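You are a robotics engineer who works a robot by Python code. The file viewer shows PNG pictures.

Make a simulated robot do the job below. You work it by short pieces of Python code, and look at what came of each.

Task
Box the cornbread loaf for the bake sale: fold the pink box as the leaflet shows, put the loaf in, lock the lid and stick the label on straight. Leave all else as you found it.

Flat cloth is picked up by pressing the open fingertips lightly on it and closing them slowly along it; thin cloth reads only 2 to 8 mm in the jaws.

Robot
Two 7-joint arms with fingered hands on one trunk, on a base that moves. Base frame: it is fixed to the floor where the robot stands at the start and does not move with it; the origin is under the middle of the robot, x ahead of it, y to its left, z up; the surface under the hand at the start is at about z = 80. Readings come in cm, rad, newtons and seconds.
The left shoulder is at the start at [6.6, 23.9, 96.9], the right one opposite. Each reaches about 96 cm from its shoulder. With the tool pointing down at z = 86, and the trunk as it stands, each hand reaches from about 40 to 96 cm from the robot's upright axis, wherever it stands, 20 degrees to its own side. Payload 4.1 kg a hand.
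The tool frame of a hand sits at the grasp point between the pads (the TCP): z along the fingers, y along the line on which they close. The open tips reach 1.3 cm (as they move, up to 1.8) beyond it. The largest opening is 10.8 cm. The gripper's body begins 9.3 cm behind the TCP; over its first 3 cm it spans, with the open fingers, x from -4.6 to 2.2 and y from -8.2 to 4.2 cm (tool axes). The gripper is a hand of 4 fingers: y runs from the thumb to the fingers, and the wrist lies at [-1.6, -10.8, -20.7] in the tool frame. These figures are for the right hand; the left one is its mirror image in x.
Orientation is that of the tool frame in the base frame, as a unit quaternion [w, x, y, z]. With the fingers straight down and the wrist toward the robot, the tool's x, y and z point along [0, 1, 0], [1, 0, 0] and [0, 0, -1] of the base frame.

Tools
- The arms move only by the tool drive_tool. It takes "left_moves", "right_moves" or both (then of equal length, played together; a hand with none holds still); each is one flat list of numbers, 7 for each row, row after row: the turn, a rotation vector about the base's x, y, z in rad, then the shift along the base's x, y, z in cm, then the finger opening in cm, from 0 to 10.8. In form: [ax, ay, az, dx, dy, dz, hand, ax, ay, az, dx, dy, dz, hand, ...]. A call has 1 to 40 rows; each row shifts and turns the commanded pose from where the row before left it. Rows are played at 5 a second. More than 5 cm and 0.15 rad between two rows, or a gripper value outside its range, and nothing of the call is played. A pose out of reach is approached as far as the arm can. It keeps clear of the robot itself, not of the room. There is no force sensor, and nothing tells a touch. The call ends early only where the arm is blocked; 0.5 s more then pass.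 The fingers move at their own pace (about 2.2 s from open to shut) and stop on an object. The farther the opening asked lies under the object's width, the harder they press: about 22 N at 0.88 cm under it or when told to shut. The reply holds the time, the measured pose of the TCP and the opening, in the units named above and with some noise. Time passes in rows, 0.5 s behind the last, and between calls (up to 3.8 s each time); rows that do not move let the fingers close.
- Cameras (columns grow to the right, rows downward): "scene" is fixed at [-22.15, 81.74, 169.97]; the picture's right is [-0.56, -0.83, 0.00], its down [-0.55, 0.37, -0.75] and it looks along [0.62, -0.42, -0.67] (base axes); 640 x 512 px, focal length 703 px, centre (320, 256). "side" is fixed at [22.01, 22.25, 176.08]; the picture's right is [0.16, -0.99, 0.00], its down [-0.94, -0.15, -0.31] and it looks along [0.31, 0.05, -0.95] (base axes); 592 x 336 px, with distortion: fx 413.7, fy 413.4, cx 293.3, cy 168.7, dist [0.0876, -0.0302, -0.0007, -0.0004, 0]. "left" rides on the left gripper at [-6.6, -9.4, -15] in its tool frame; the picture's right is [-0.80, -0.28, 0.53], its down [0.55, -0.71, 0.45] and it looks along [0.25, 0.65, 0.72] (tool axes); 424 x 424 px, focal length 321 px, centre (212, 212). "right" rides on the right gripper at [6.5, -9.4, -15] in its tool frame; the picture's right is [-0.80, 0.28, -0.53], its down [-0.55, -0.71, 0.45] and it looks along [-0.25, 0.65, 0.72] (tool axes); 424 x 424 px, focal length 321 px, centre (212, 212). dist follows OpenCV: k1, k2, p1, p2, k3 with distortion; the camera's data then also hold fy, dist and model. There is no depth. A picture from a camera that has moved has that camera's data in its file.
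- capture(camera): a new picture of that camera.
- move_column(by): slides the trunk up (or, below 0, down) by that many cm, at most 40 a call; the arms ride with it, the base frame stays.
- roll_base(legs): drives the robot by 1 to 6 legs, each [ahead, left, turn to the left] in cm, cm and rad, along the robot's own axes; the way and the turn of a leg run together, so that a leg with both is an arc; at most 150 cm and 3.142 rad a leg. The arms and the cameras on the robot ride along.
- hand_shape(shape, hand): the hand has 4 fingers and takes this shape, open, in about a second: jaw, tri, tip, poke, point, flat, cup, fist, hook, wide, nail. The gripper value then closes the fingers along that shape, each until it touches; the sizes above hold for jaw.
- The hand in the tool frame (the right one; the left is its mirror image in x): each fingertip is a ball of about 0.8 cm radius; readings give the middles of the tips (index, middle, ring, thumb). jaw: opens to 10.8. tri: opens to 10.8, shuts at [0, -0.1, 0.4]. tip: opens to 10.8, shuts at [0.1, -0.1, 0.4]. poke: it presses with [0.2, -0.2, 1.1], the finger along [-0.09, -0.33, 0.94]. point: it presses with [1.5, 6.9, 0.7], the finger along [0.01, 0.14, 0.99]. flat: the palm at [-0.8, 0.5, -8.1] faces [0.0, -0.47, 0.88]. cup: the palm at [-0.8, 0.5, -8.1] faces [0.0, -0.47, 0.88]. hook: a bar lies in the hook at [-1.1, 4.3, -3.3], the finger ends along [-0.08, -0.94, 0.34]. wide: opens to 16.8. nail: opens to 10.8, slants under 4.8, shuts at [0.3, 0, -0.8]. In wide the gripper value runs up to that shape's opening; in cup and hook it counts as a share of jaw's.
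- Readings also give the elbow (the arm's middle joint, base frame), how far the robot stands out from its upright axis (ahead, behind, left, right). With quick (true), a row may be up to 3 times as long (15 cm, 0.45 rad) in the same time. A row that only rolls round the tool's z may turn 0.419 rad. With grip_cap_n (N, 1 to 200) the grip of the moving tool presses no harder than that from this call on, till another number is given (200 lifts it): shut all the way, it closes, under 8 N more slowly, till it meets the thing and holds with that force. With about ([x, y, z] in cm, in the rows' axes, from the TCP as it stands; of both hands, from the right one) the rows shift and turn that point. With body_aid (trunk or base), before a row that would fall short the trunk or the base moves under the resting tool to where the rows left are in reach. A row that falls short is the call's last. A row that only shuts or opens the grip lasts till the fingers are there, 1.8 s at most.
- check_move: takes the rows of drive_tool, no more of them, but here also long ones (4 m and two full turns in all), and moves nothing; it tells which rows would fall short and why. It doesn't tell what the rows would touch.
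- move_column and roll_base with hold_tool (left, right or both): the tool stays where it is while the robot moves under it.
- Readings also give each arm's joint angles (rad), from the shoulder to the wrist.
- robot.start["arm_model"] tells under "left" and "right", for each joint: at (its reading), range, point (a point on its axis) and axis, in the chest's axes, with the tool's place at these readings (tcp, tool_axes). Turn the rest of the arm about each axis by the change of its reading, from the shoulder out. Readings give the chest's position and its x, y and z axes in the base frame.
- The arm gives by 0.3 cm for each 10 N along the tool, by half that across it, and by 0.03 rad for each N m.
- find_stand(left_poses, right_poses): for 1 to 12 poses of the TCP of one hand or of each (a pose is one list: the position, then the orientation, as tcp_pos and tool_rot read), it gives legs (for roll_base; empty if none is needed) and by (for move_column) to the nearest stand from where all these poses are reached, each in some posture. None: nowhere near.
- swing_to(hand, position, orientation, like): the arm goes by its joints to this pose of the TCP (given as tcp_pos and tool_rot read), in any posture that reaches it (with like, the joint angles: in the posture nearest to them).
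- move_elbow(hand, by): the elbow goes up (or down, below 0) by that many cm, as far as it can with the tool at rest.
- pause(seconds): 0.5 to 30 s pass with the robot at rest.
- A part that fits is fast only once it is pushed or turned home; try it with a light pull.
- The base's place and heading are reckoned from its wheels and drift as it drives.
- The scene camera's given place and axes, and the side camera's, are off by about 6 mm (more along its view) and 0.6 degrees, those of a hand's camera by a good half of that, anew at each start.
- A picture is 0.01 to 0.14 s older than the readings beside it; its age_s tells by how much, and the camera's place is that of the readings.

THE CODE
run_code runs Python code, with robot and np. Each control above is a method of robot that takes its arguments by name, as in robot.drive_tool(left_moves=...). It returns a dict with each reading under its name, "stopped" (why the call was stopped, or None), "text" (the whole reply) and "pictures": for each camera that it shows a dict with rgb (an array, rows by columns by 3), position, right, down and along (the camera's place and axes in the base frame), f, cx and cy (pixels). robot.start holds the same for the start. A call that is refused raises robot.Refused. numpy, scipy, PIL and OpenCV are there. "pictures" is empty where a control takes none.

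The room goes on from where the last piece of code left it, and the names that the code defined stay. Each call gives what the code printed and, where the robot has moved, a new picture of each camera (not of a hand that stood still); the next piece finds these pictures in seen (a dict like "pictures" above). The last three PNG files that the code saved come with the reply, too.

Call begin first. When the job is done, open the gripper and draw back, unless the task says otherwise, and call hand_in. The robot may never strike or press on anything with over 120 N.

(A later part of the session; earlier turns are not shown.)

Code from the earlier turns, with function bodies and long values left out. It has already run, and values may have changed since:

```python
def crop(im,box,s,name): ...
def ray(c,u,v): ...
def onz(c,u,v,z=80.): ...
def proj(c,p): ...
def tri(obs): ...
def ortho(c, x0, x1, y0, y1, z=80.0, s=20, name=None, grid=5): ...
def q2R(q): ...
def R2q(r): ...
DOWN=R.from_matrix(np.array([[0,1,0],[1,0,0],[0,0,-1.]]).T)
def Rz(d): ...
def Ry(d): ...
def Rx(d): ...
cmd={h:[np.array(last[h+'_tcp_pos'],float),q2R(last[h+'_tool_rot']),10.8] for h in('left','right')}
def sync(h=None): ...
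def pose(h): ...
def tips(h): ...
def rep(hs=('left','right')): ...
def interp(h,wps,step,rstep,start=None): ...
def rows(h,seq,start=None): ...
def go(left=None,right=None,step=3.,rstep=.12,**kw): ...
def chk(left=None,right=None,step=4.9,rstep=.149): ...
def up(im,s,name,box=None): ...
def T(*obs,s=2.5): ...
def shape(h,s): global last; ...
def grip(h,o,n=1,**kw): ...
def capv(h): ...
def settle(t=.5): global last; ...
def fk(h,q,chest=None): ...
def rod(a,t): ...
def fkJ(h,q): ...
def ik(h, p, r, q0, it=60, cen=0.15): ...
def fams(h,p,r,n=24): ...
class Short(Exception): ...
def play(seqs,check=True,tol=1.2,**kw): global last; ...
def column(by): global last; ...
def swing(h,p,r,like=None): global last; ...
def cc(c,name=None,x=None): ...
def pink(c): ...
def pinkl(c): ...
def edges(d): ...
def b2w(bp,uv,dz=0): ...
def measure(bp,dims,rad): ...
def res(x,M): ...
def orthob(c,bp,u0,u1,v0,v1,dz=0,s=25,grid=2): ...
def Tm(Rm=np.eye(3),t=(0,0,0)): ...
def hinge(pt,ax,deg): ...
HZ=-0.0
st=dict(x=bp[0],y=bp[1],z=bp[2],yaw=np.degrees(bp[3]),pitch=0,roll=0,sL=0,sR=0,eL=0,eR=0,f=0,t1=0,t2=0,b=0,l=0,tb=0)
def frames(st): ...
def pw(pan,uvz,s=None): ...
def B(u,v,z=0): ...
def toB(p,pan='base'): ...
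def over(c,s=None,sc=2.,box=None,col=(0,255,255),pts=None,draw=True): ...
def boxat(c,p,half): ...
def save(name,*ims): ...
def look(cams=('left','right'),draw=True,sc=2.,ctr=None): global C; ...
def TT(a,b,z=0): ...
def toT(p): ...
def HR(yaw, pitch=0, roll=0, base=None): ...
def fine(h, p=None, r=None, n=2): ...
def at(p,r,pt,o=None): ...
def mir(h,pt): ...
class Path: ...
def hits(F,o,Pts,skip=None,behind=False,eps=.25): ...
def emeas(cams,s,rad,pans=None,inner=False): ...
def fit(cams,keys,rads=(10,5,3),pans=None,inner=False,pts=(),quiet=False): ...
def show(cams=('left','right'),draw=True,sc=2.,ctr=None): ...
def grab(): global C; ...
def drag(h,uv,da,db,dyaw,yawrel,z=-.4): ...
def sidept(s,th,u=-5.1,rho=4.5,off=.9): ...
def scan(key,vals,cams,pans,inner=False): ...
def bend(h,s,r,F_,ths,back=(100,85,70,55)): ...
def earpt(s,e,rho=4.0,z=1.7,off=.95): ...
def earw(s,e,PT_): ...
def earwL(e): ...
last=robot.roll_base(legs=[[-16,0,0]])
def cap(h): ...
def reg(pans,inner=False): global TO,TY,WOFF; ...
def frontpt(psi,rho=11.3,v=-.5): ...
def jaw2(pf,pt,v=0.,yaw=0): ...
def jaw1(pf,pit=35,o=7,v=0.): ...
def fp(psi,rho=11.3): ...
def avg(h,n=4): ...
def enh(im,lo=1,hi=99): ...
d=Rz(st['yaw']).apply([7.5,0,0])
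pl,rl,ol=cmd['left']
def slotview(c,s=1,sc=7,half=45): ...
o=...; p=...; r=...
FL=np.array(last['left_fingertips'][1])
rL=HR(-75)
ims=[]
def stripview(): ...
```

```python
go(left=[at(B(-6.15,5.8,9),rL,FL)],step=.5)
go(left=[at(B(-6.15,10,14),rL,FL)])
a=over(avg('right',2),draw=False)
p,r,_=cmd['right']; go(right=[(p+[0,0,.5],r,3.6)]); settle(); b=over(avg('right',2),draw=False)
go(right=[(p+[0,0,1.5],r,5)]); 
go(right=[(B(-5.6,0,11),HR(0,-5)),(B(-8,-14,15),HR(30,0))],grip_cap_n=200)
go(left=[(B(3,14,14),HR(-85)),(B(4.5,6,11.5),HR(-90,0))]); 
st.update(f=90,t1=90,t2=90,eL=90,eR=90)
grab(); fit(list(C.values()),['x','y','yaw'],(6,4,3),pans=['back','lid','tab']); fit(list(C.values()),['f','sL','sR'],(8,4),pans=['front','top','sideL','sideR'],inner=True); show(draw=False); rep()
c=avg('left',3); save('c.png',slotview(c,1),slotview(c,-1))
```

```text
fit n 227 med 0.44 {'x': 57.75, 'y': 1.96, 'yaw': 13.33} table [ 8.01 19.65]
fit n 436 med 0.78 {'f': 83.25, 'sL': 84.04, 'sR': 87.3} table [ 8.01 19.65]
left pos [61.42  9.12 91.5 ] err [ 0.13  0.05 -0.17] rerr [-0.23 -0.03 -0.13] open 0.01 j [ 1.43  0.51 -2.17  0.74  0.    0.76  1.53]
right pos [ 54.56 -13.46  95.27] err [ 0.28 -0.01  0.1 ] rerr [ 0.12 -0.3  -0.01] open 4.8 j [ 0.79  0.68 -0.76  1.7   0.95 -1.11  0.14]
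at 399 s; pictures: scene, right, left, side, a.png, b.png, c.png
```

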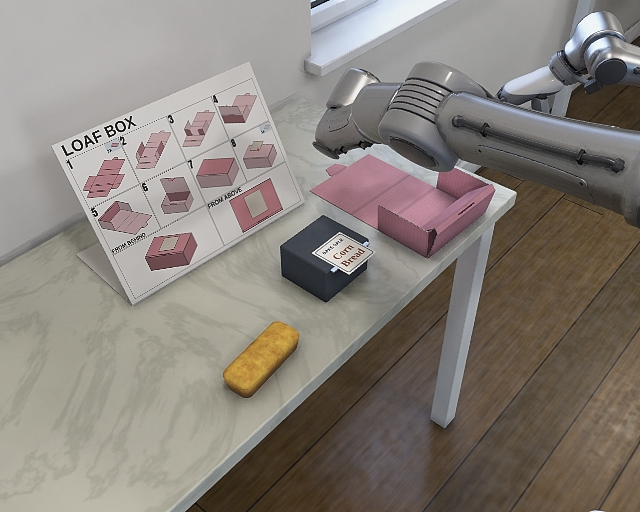

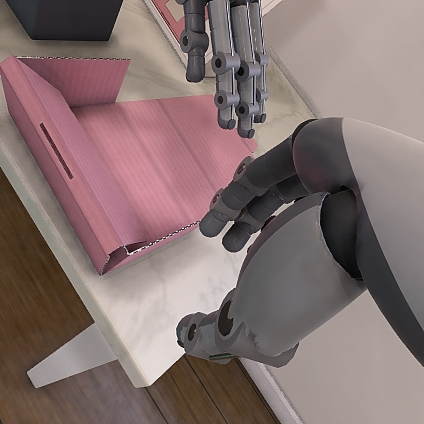

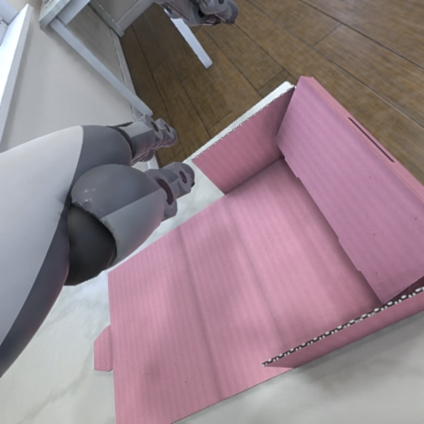

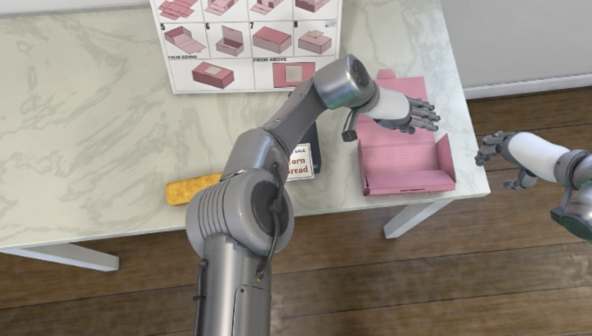

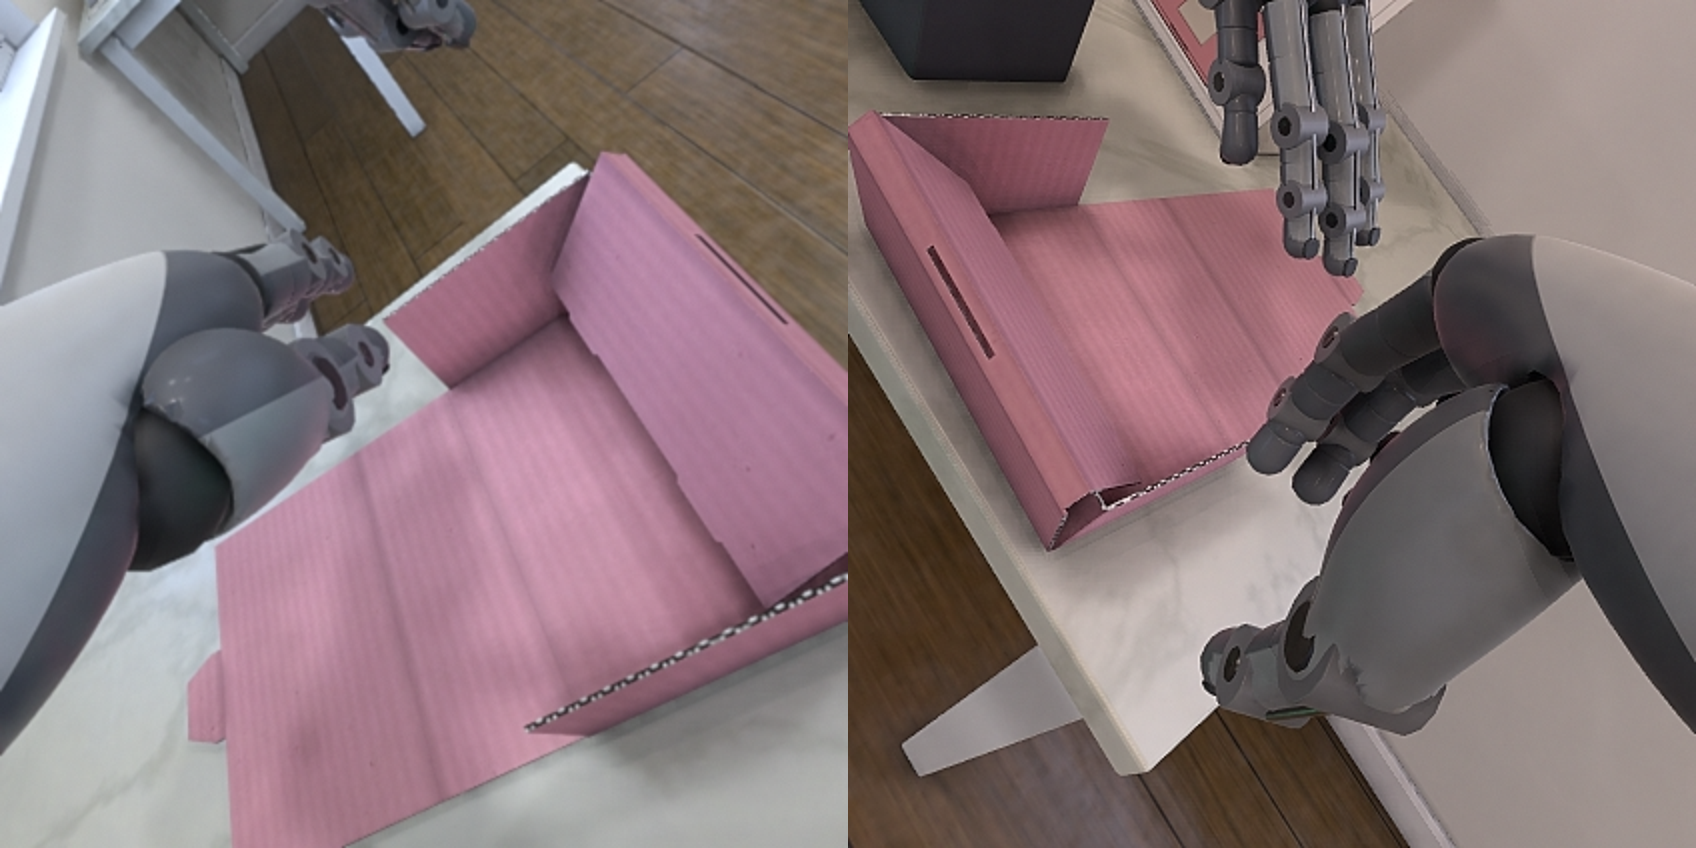

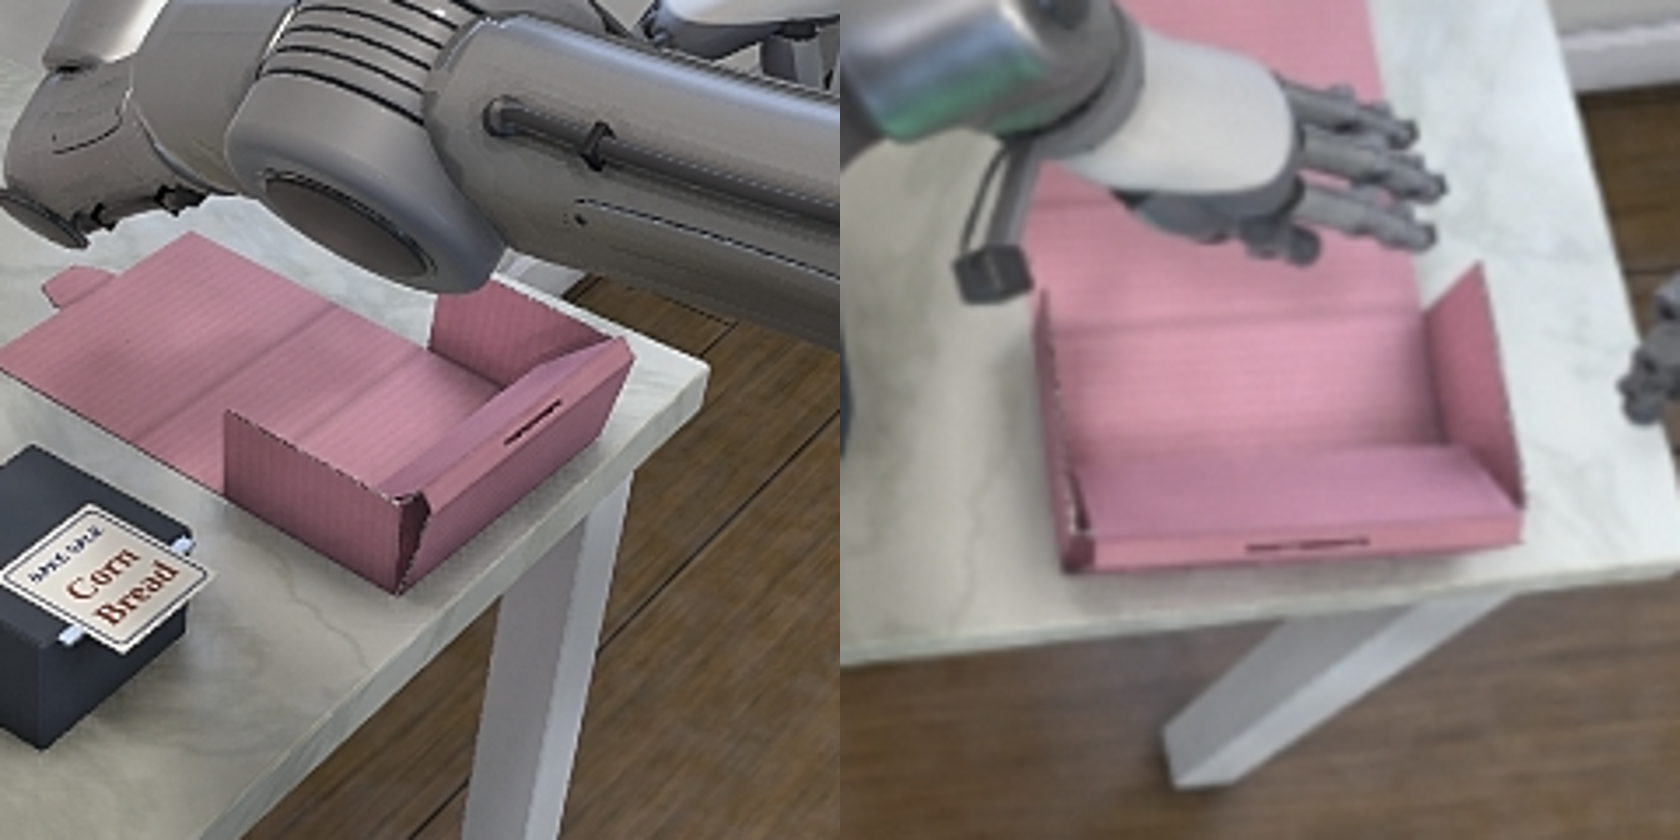

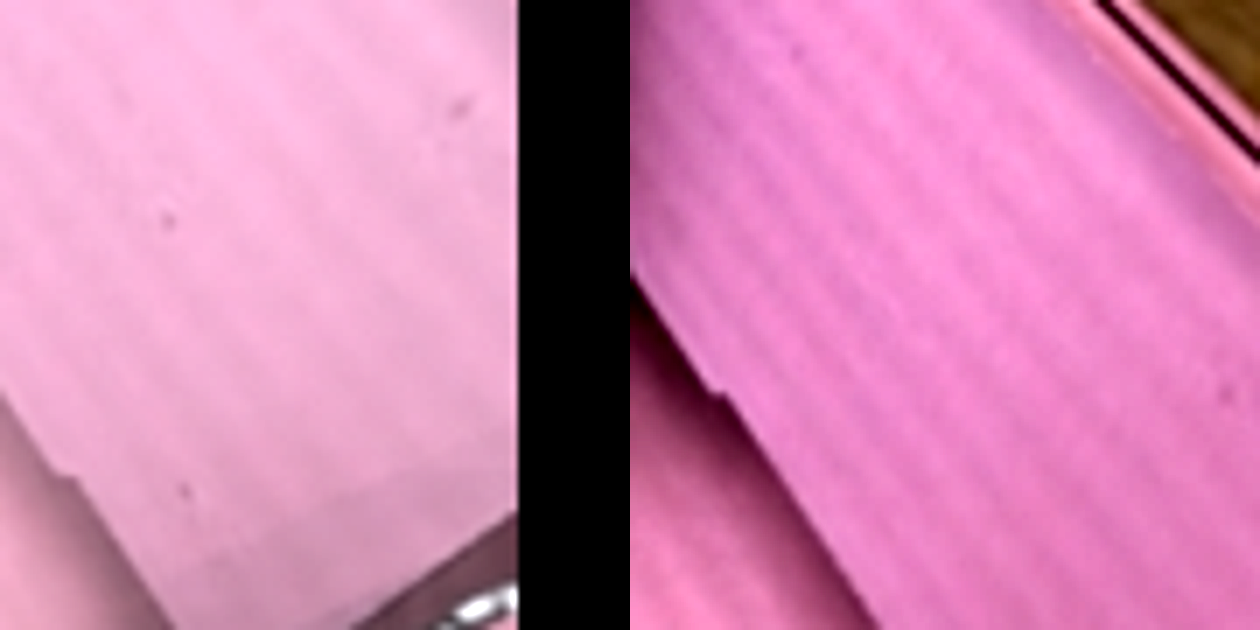

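```python
save('a.png',a,b)
st.update(f=77,t1=72,t2=62)
fit(list(C.values()),['f','t1','t2'],(14,8,4),pans=['front','top','inner'],inner=True)
save('b.png',over(C['left']),over(C['right']))
save('c.png',over(C['right'],sc=8,box=(70,210,170,290),draw=False),over(C['scene'],sc=14,box=(405,205,465,262),draw=False))
```

```text
fit n 471 med 0.81 {'f': 77.72, 't1': 45.54, 't2': 95.99} table [ 8.01 19.65]
at 399 s; pictures: a.png, b.png, c.png
```

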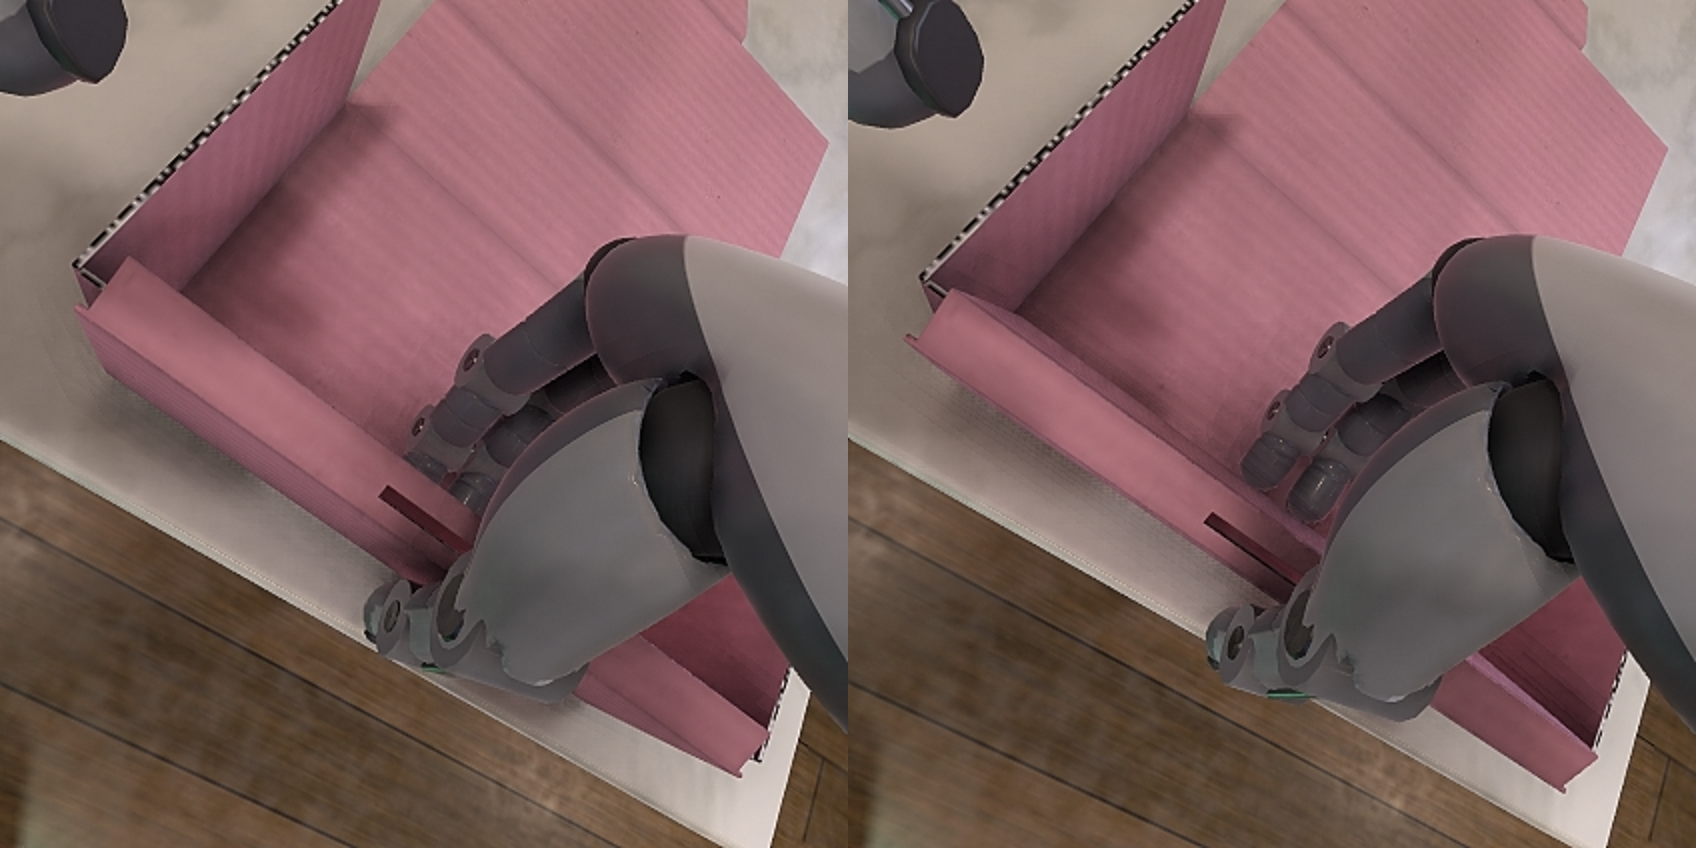

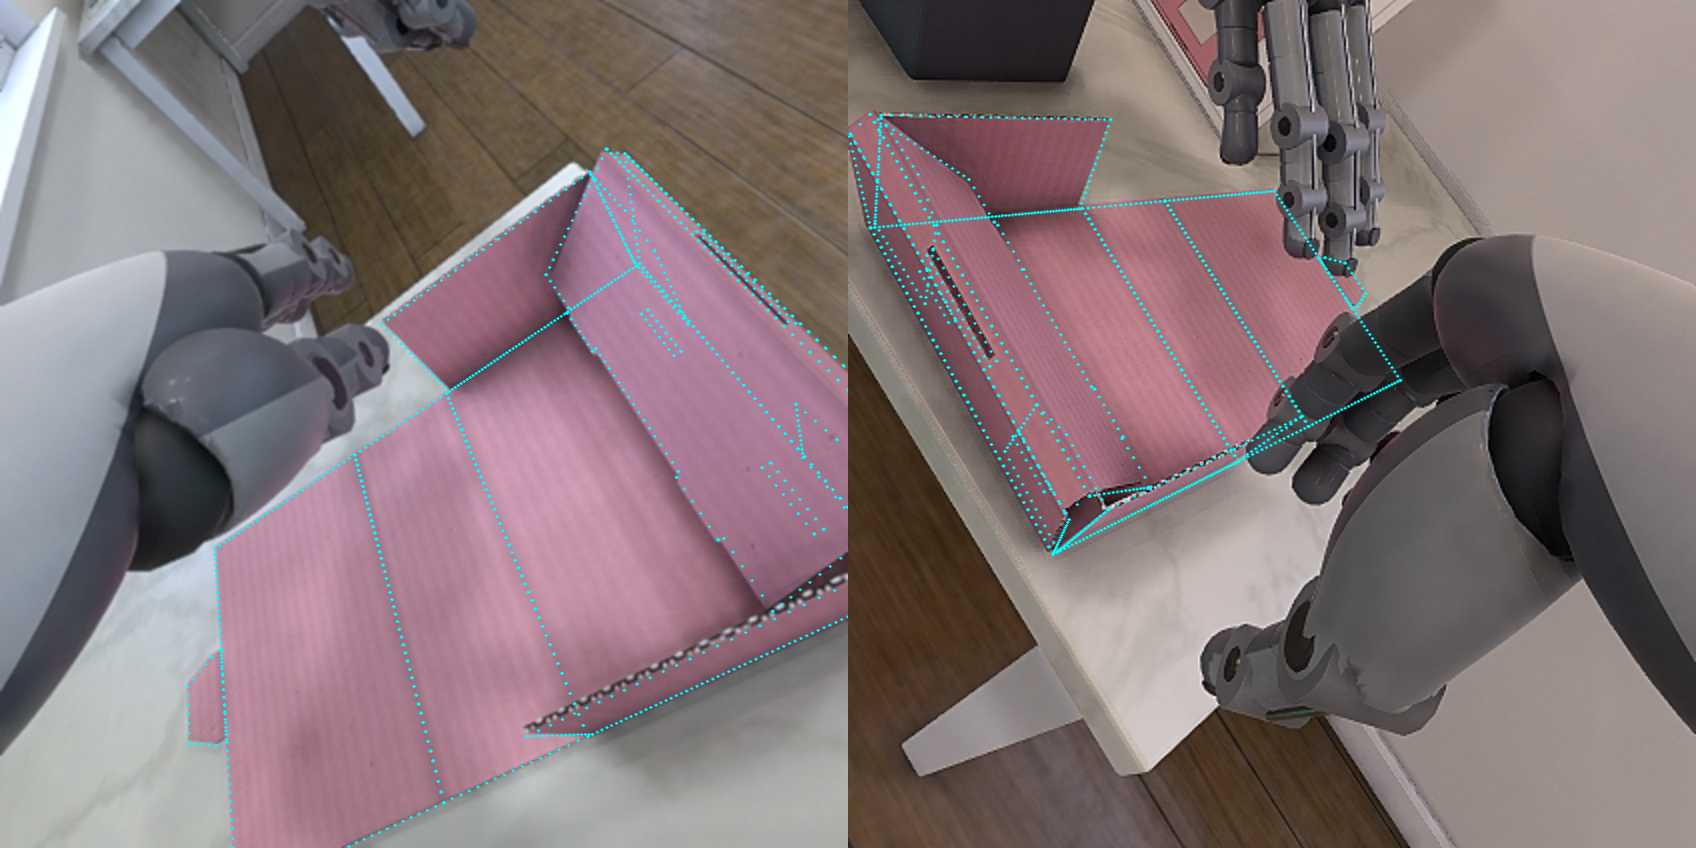

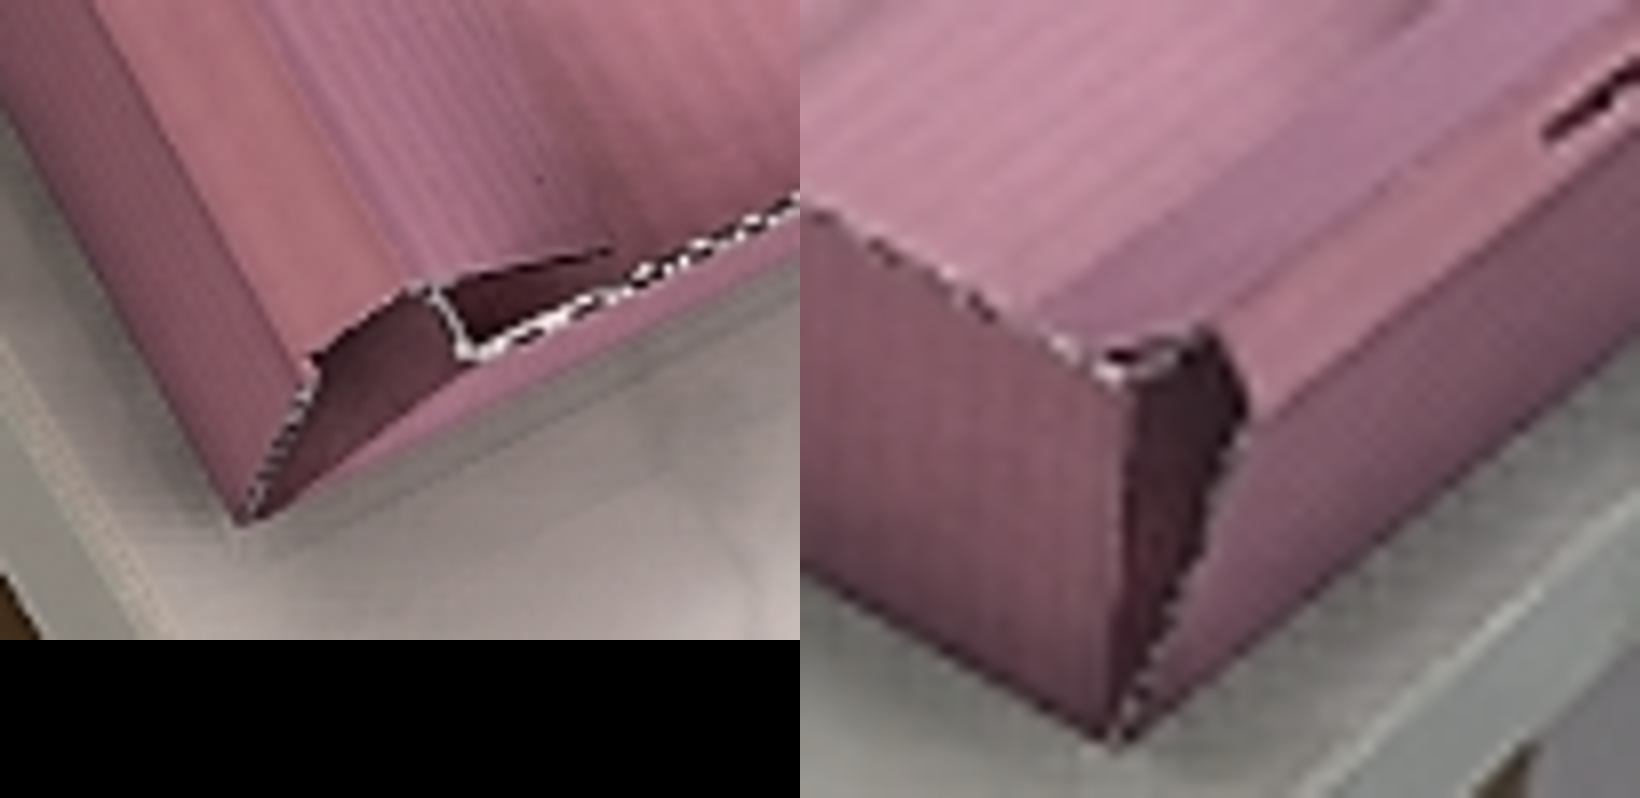

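```python
for px in((448,410),(408,330),(240,305),(310,745)):
    o,d=ray(C['scene'],405+px[0]/14,205+px[1]/14); ol=toB(o); dl=toB(o+d)-ol; print(ol+dl*(9.3-ol[1])/dl[1])
go(left=[(B(-6,14,16),HR(-70))],right=[(B(-16,-14,15),HR(20,0))])
last=robot.roll_base(legs=[[10,0,0]]); sync(); print(last['robot x, y, heading'])
shape('left','tip'); grip('left',4); shape('right','tip'); grip('right',2.2)
go(left=[(B(0,14,14),HR(-70))],right=[(B(-8,-12,13),HR(20,0))])
grab(); reg(['back','lid','tab','base'])
rL=Rz(st['yaw'])*Ry(10)*Rz(-90)*DOWN
go(left=[(B(3.5,1,14),rL),(B(3.5,1,3),rL)]); fine('left')
go(left=[(B(3.5,1,.78),rL)],step=.5); print(toB(tips('left')),pose('left')[0]-cmd['left'][0])
go(right=[(B(-7,-6,10.5),HR(0,0))]); fine('right'); print(last['right_fingertips'])
grab(); show(draw=False); rep()
p,r=pose('right'); G=np.array([[-1,y,z] for y in range(-3,5) for z in range(-7,2)])
save('c.png',over(C['scene'],sc=10,box=boxat(C['scene'],p+[0,0,3],42),draw=False,pts=p+r.apply(G)),over(C['right'],sc=3,box=(140,110,424,390),draw=False))
```

```text
[-7.1   9.3   6.18]
[-6.34  9.3   7.11]
[-3.73  9.3   6.06]
[-5.7   9.3  -0.59]
[-5.84, 0.09, -0.001]
fit n 187 med 0.10 {'x': 57.7, 'y': 2.16, 'yaw': 13.1} table [ 8.03 19.85]
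fit n 132 med 0.35 {'x': 57.35, 'y': 2.14, 'yaw': 13.27} table [ 7.68 19.92]
[[ 3.45 -1.87  1.  ]
 [ 5.36  1.28  6.25]
 [ 7.25  1.74  6.8 ]
 [ 3.69  3.61  1.03]] [ 0.08 -0.09  0.6 ]
[[-0.05, 1.93, 0.52], [-1.04, -0.37, -5.11], [-2.7, -0.78, -6.01], [-0.05, -2.0, 0.3]]
left pos [60.5   3.91 81.58] err [-0.03 -0.    0.63] rerr [ 0.06 -0.17  0.34] open 3.87 j [ 1.31  0.48 -2.14  0.95 -0.01  0.61  1.56]
right pos [51.9  -5.39 90.69] err [-0.02 -0.08  0.02] rerr [-0.07 -0.09  0.12] open 2.07 j [ 0.53  0.43 -0.89  2.    0.19 -1.5   0.9 ]
at 418 s; pictures: scene, right, left, side, a.png, b.png, c.png
```

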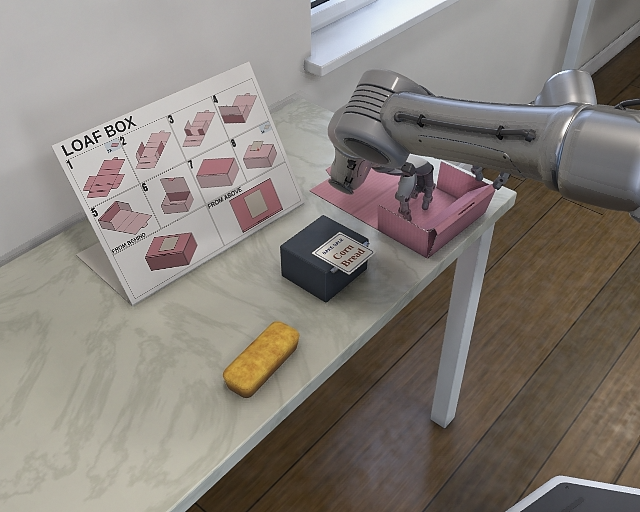

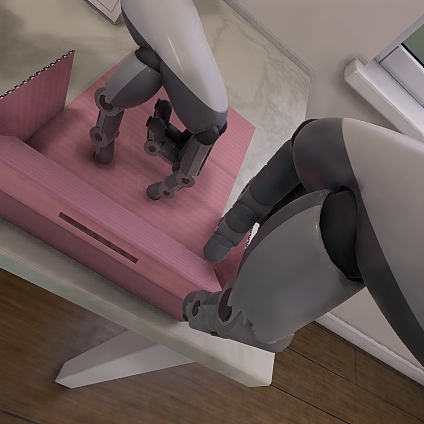

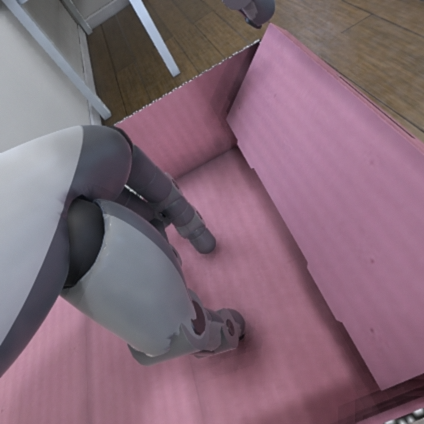

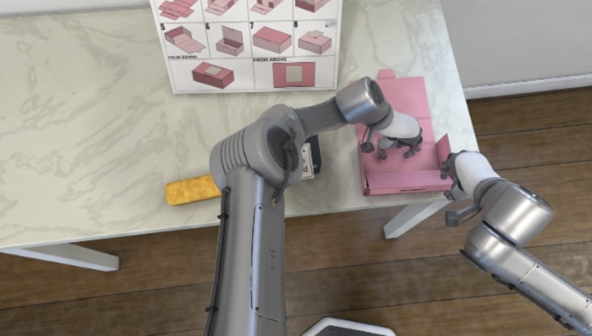

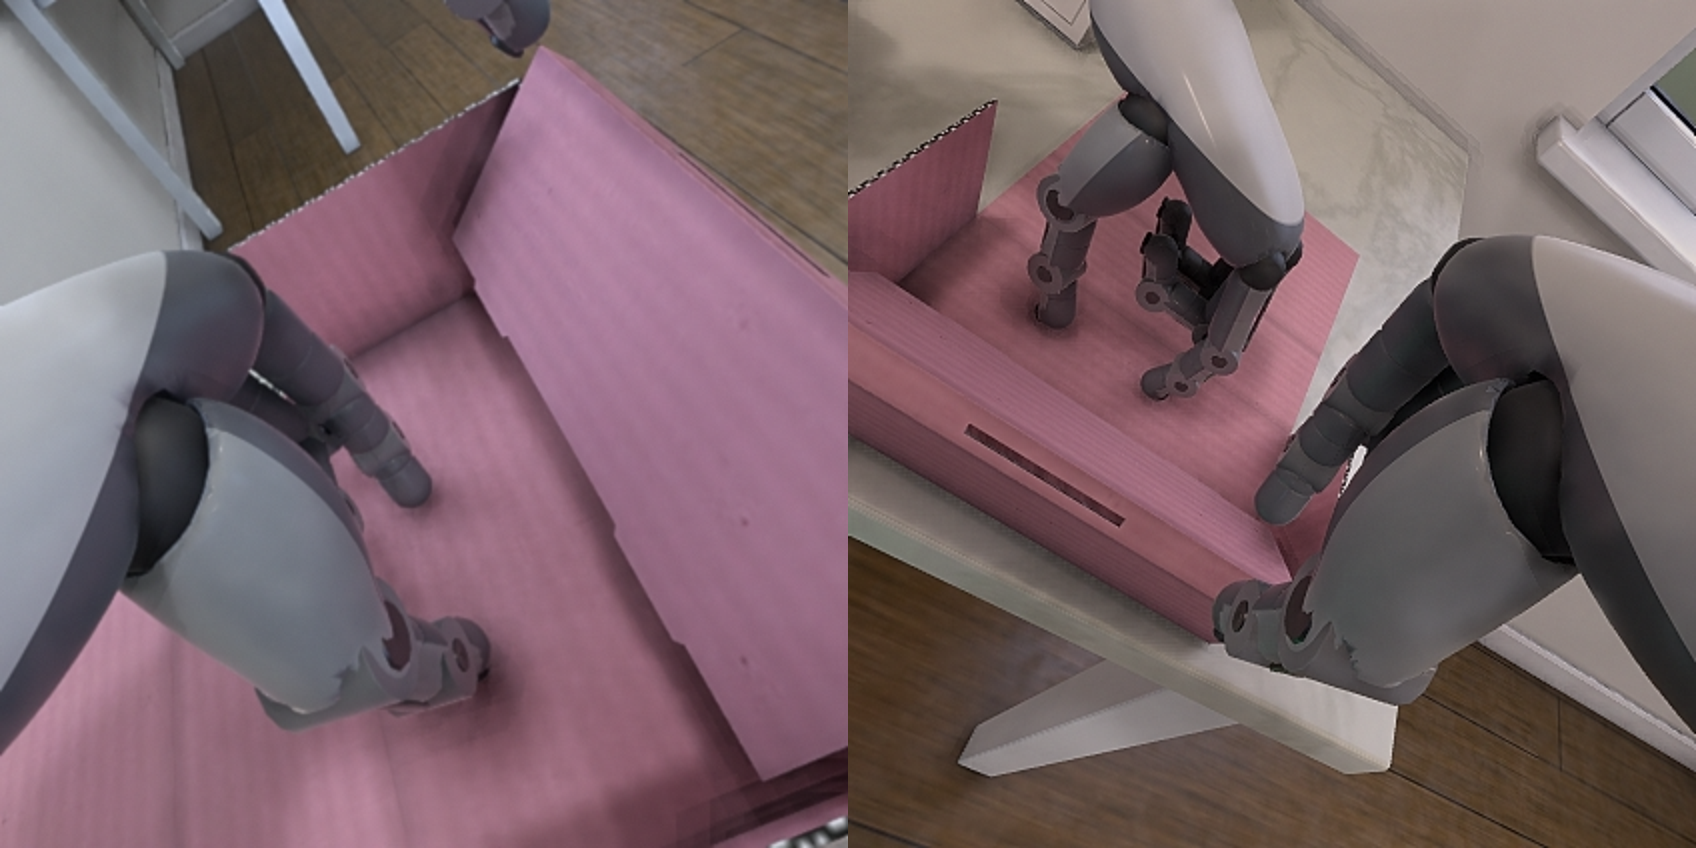

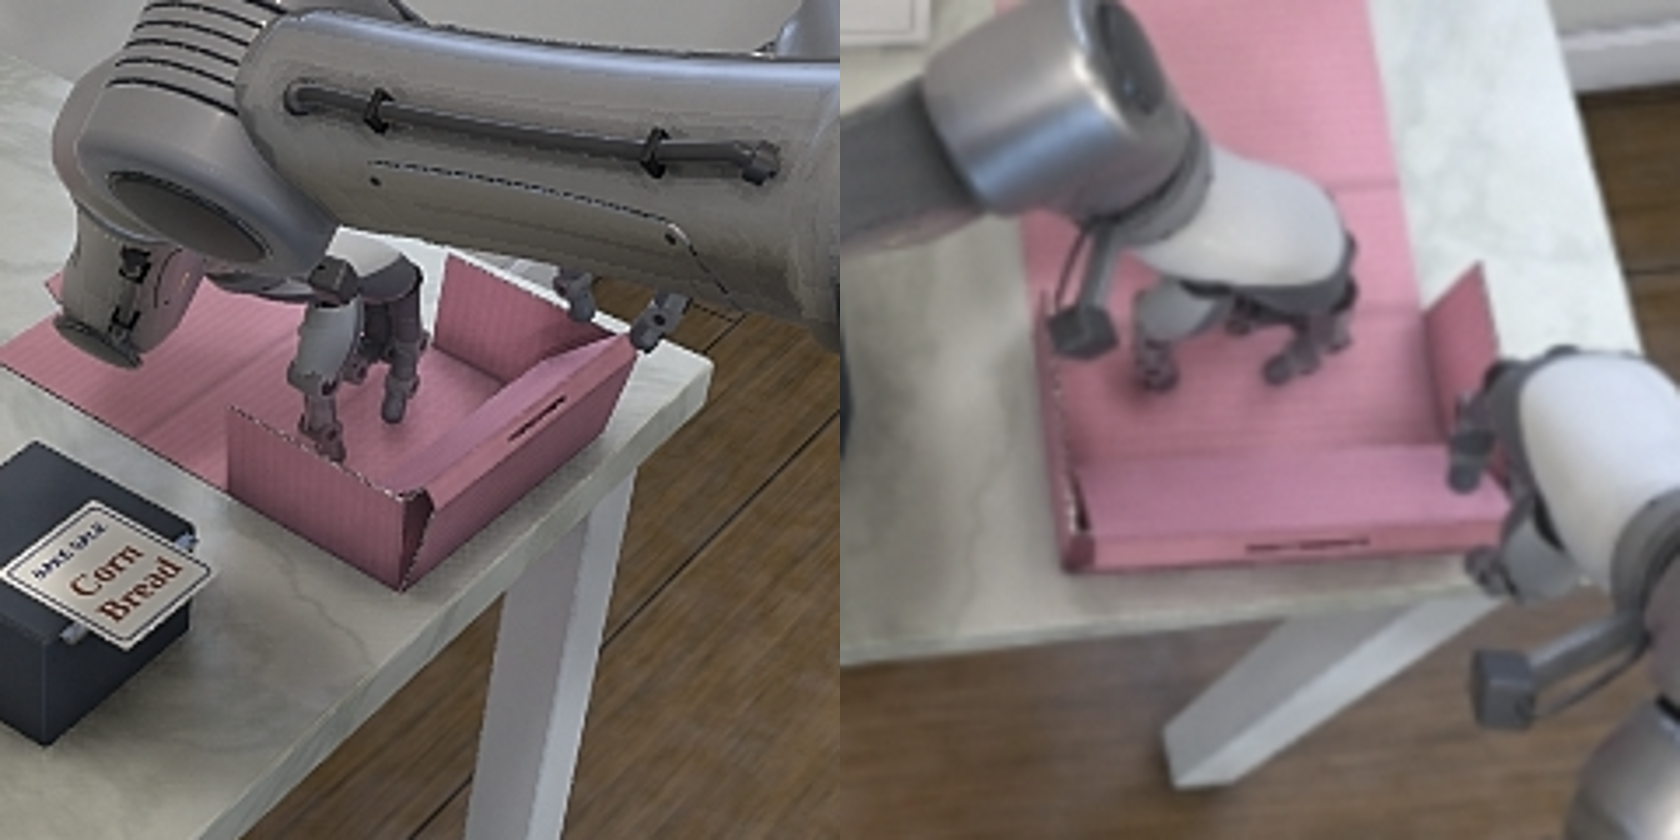

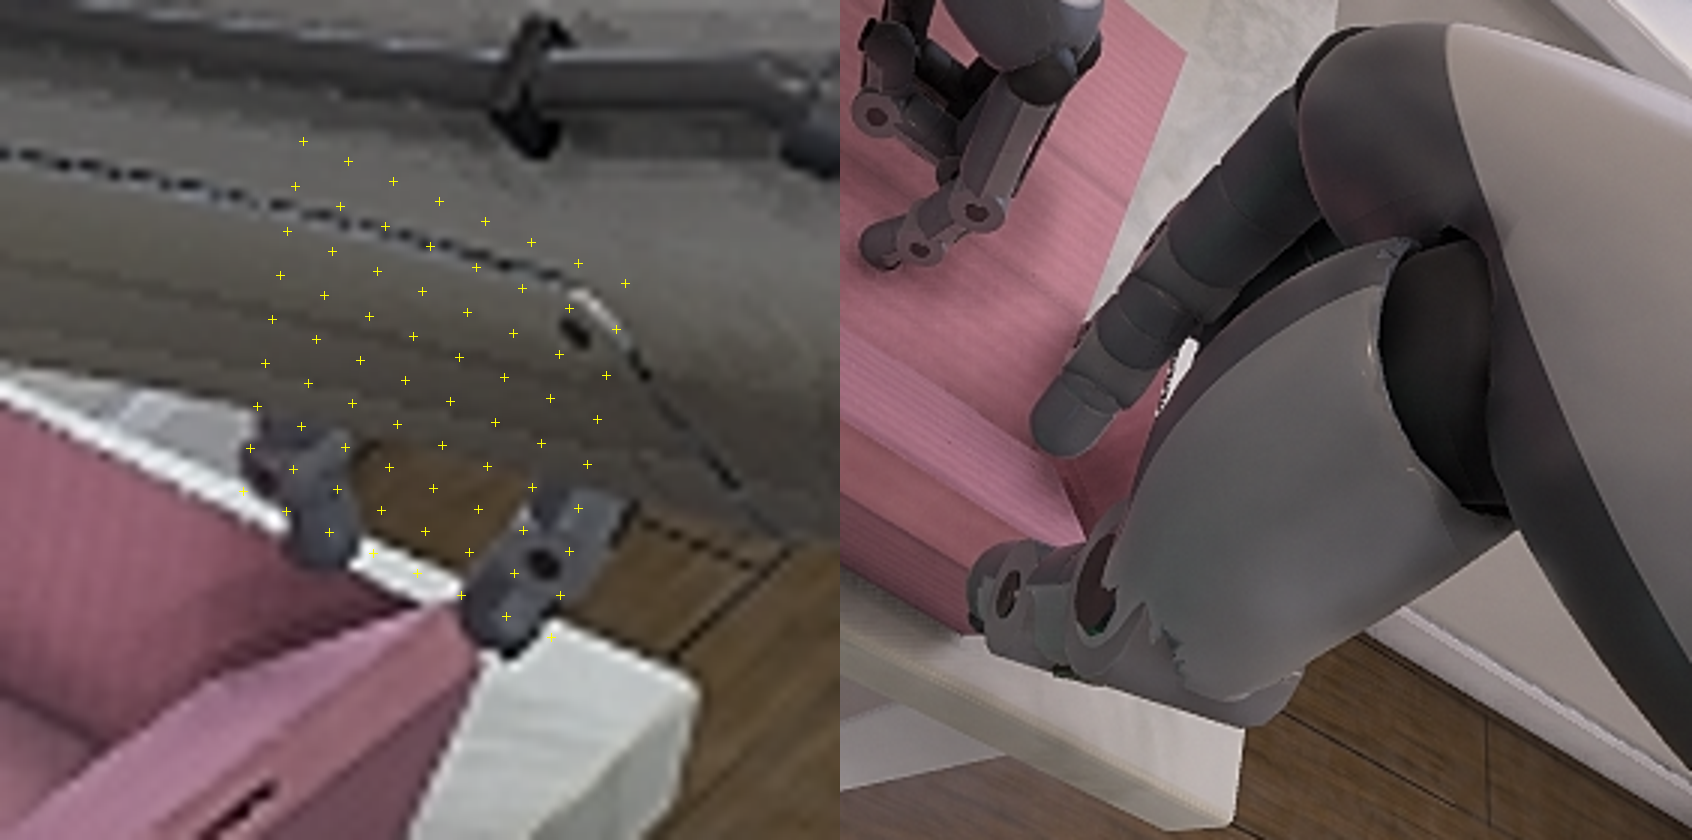

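```python
import inspect
print(st)
rep()
grab(); show(draw=False)
```

```text
{'x': 57.353788094673945, 'y': 2.136900876712053, 'z': np.float64(80.16851365594206), 'yaw': 13.271132786062784, 'pitch': 0, 'roll': 0, 'sL': 84.03763555790154, 'sR': 87.29914615341674, 'eL': 90, 'eR': 90, 'f': 77.71780229737303, 't1': 45.53976201859757, 't2': 95.98727828574711, 'b': 0, 'l': 0, 'tb': 0}
left pos [60.5   3.91 81.58] err [-0.03 -0.    0.63] rerr [ 0.06 -0.17  0.34] open 3.87 j [ 1.31  0.48 -2.14  0.95 -0.01  0.61  1.56]
right pos [51.9  -5.39 90.69] err [-0.02 -0.08  0.02] rerr [-0.07 -0.09  0.12] open 2.07 j [ 0.53  0.43 -0.89  2.    0.19 -1.5   0.9 ]
at 418 s; pictures: a.png, b.png
```

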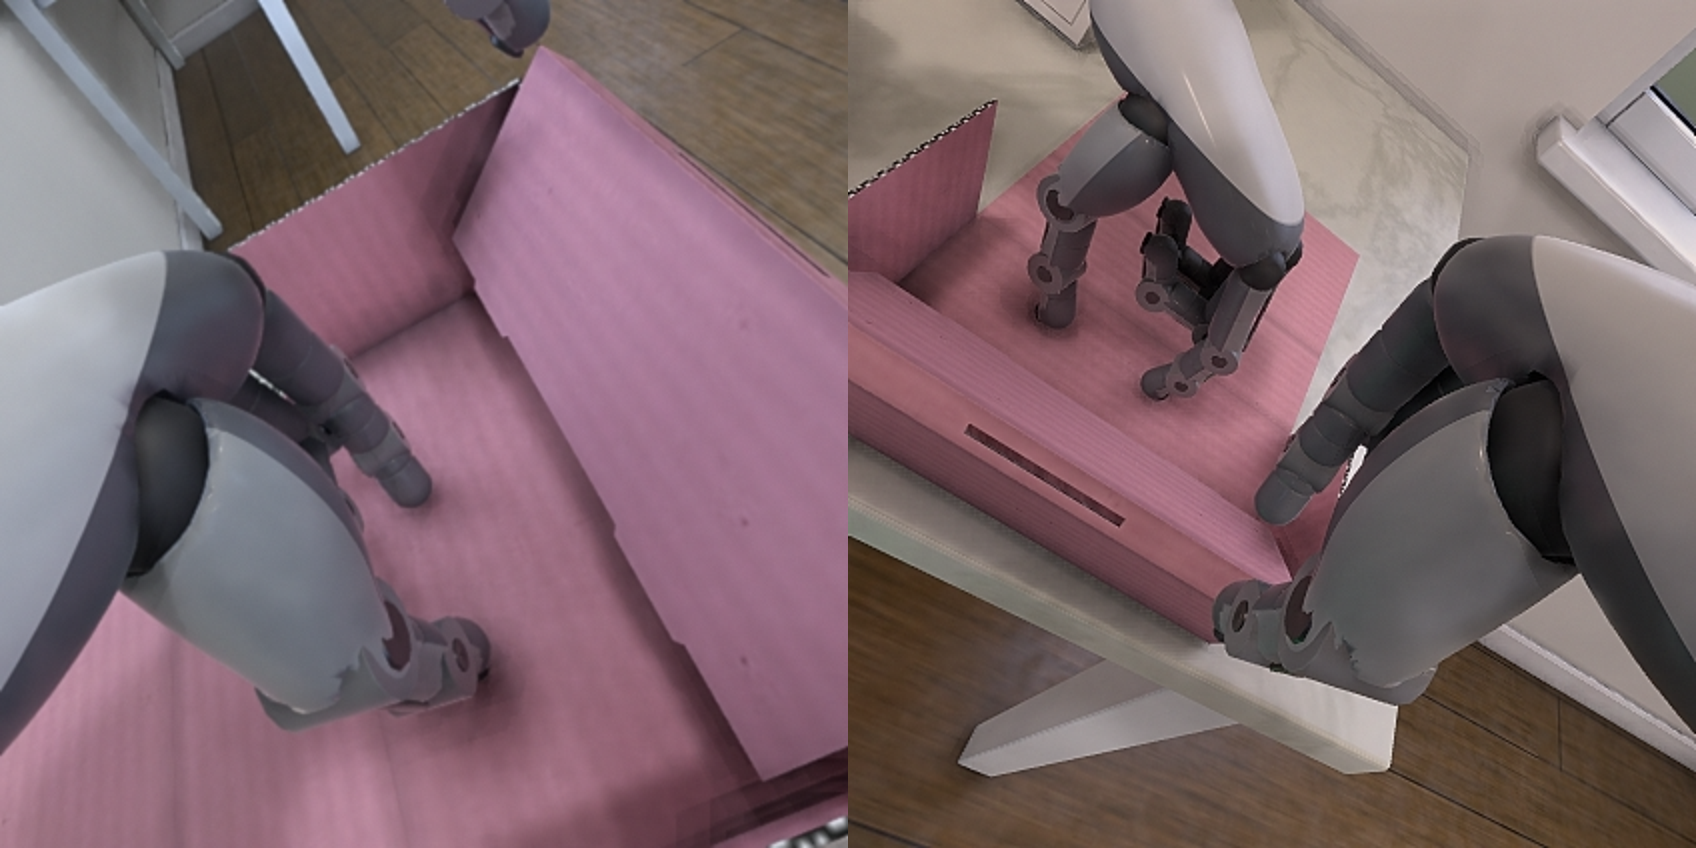

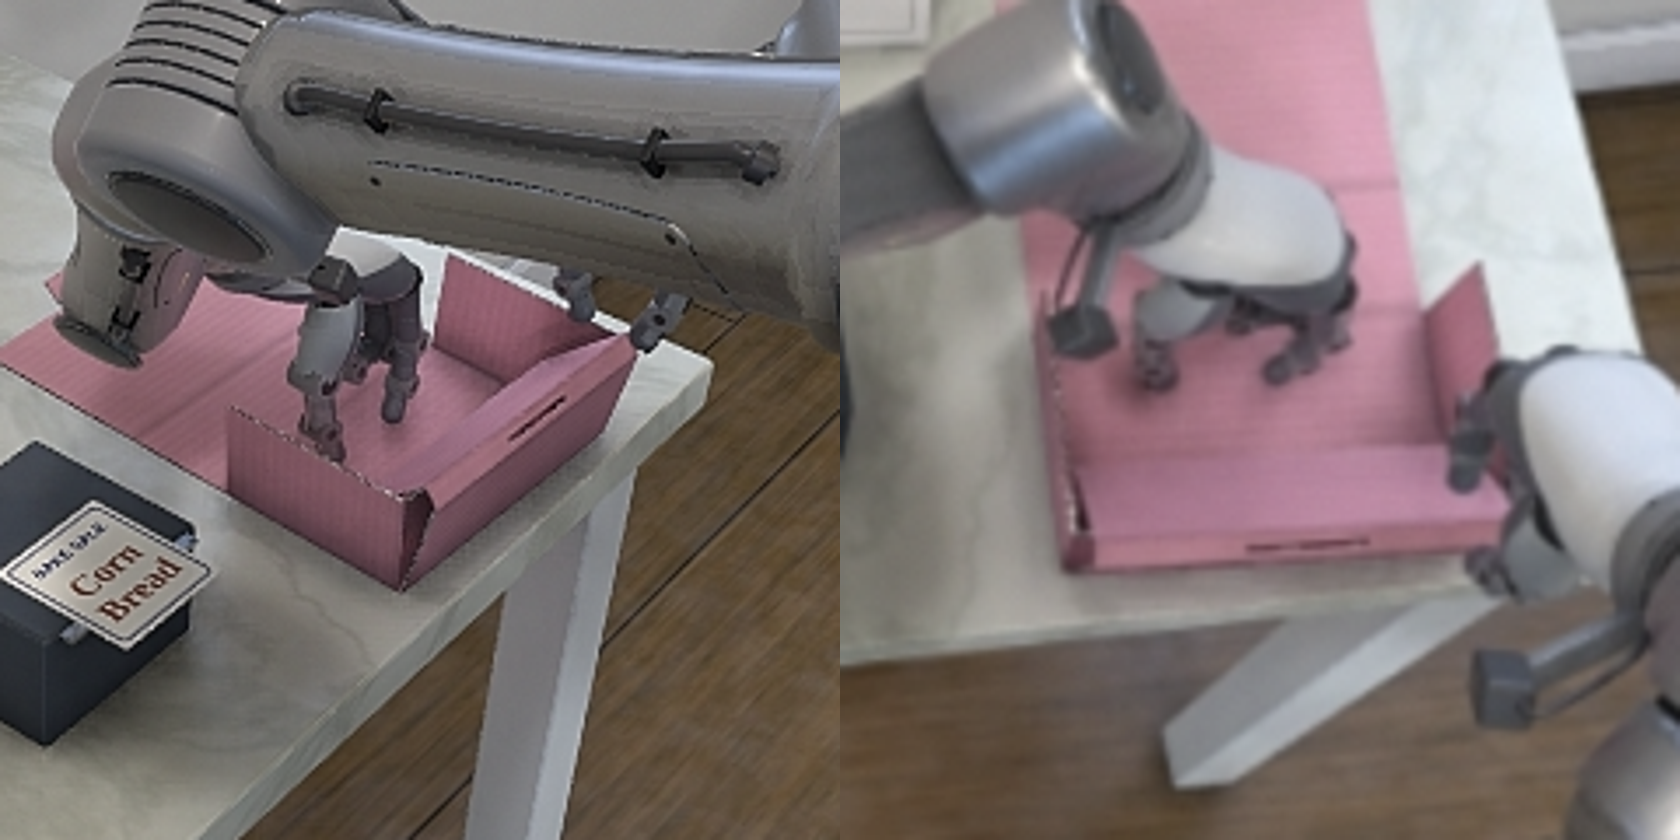

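```python
print(last['right_fingertips'], last['left_fingertips'], HZ)
r=HR(0,0)
go(right=[(B(-6,-4.5,11),r,7.5),(B(-6,-4.5,11),r,7.5)])
grip('right',7.5,3)
print(toB(tips('right')))
go(right=[(B(-5.0,-3.0,9),r,7.5)],step=1.5)
print(toB(tips('right')))
rep(); grab(); show(draw=False)
```

```text
[[-0.05, 1.93, 0.52], [-1.04, -0.37, -5.11], [-2.7, -0.78, -6.01], [-0.05, -2.0, 0.3]] [[-0.02, 2.77, 0.4], [0.95, -0.38, -5.11], [2.72, -0.83, -5.97], [0.21, -2.72, 0.32]] -0.0
[[ -1.34  -4.53  10.69]
 [ -6.21  -5.59  16.24]
 [ -6.62  -7.25  17.14]
 [-10.35  -5.09  10.87]]
[[-0.3  -3.1   8.66]
 [-5.17 -4.16 14.21]
 [-5.58 -5.82 15.11]
 [-9.32 -3.66  8.84]]
left pos [60.51  3.87 81.59] err [-0.02 -0.04  0.64] rerr [-0.06 -0.18  0.35] open 3.99 j [ 1.31  0.48 -2.14  0.95 -0.01  0.61  1.56]
right pos [53.4  -2.01 89.27] err [ 0.22 -0.08  0.1 ] rerr [-0.07 -0.09  0.12] open 7.59 j [ 0.56  0.35 -0.92  1.89  0.16 -1.47  0.92]
at 421 s; pictures: scene, right, side, a.png, b.png
```

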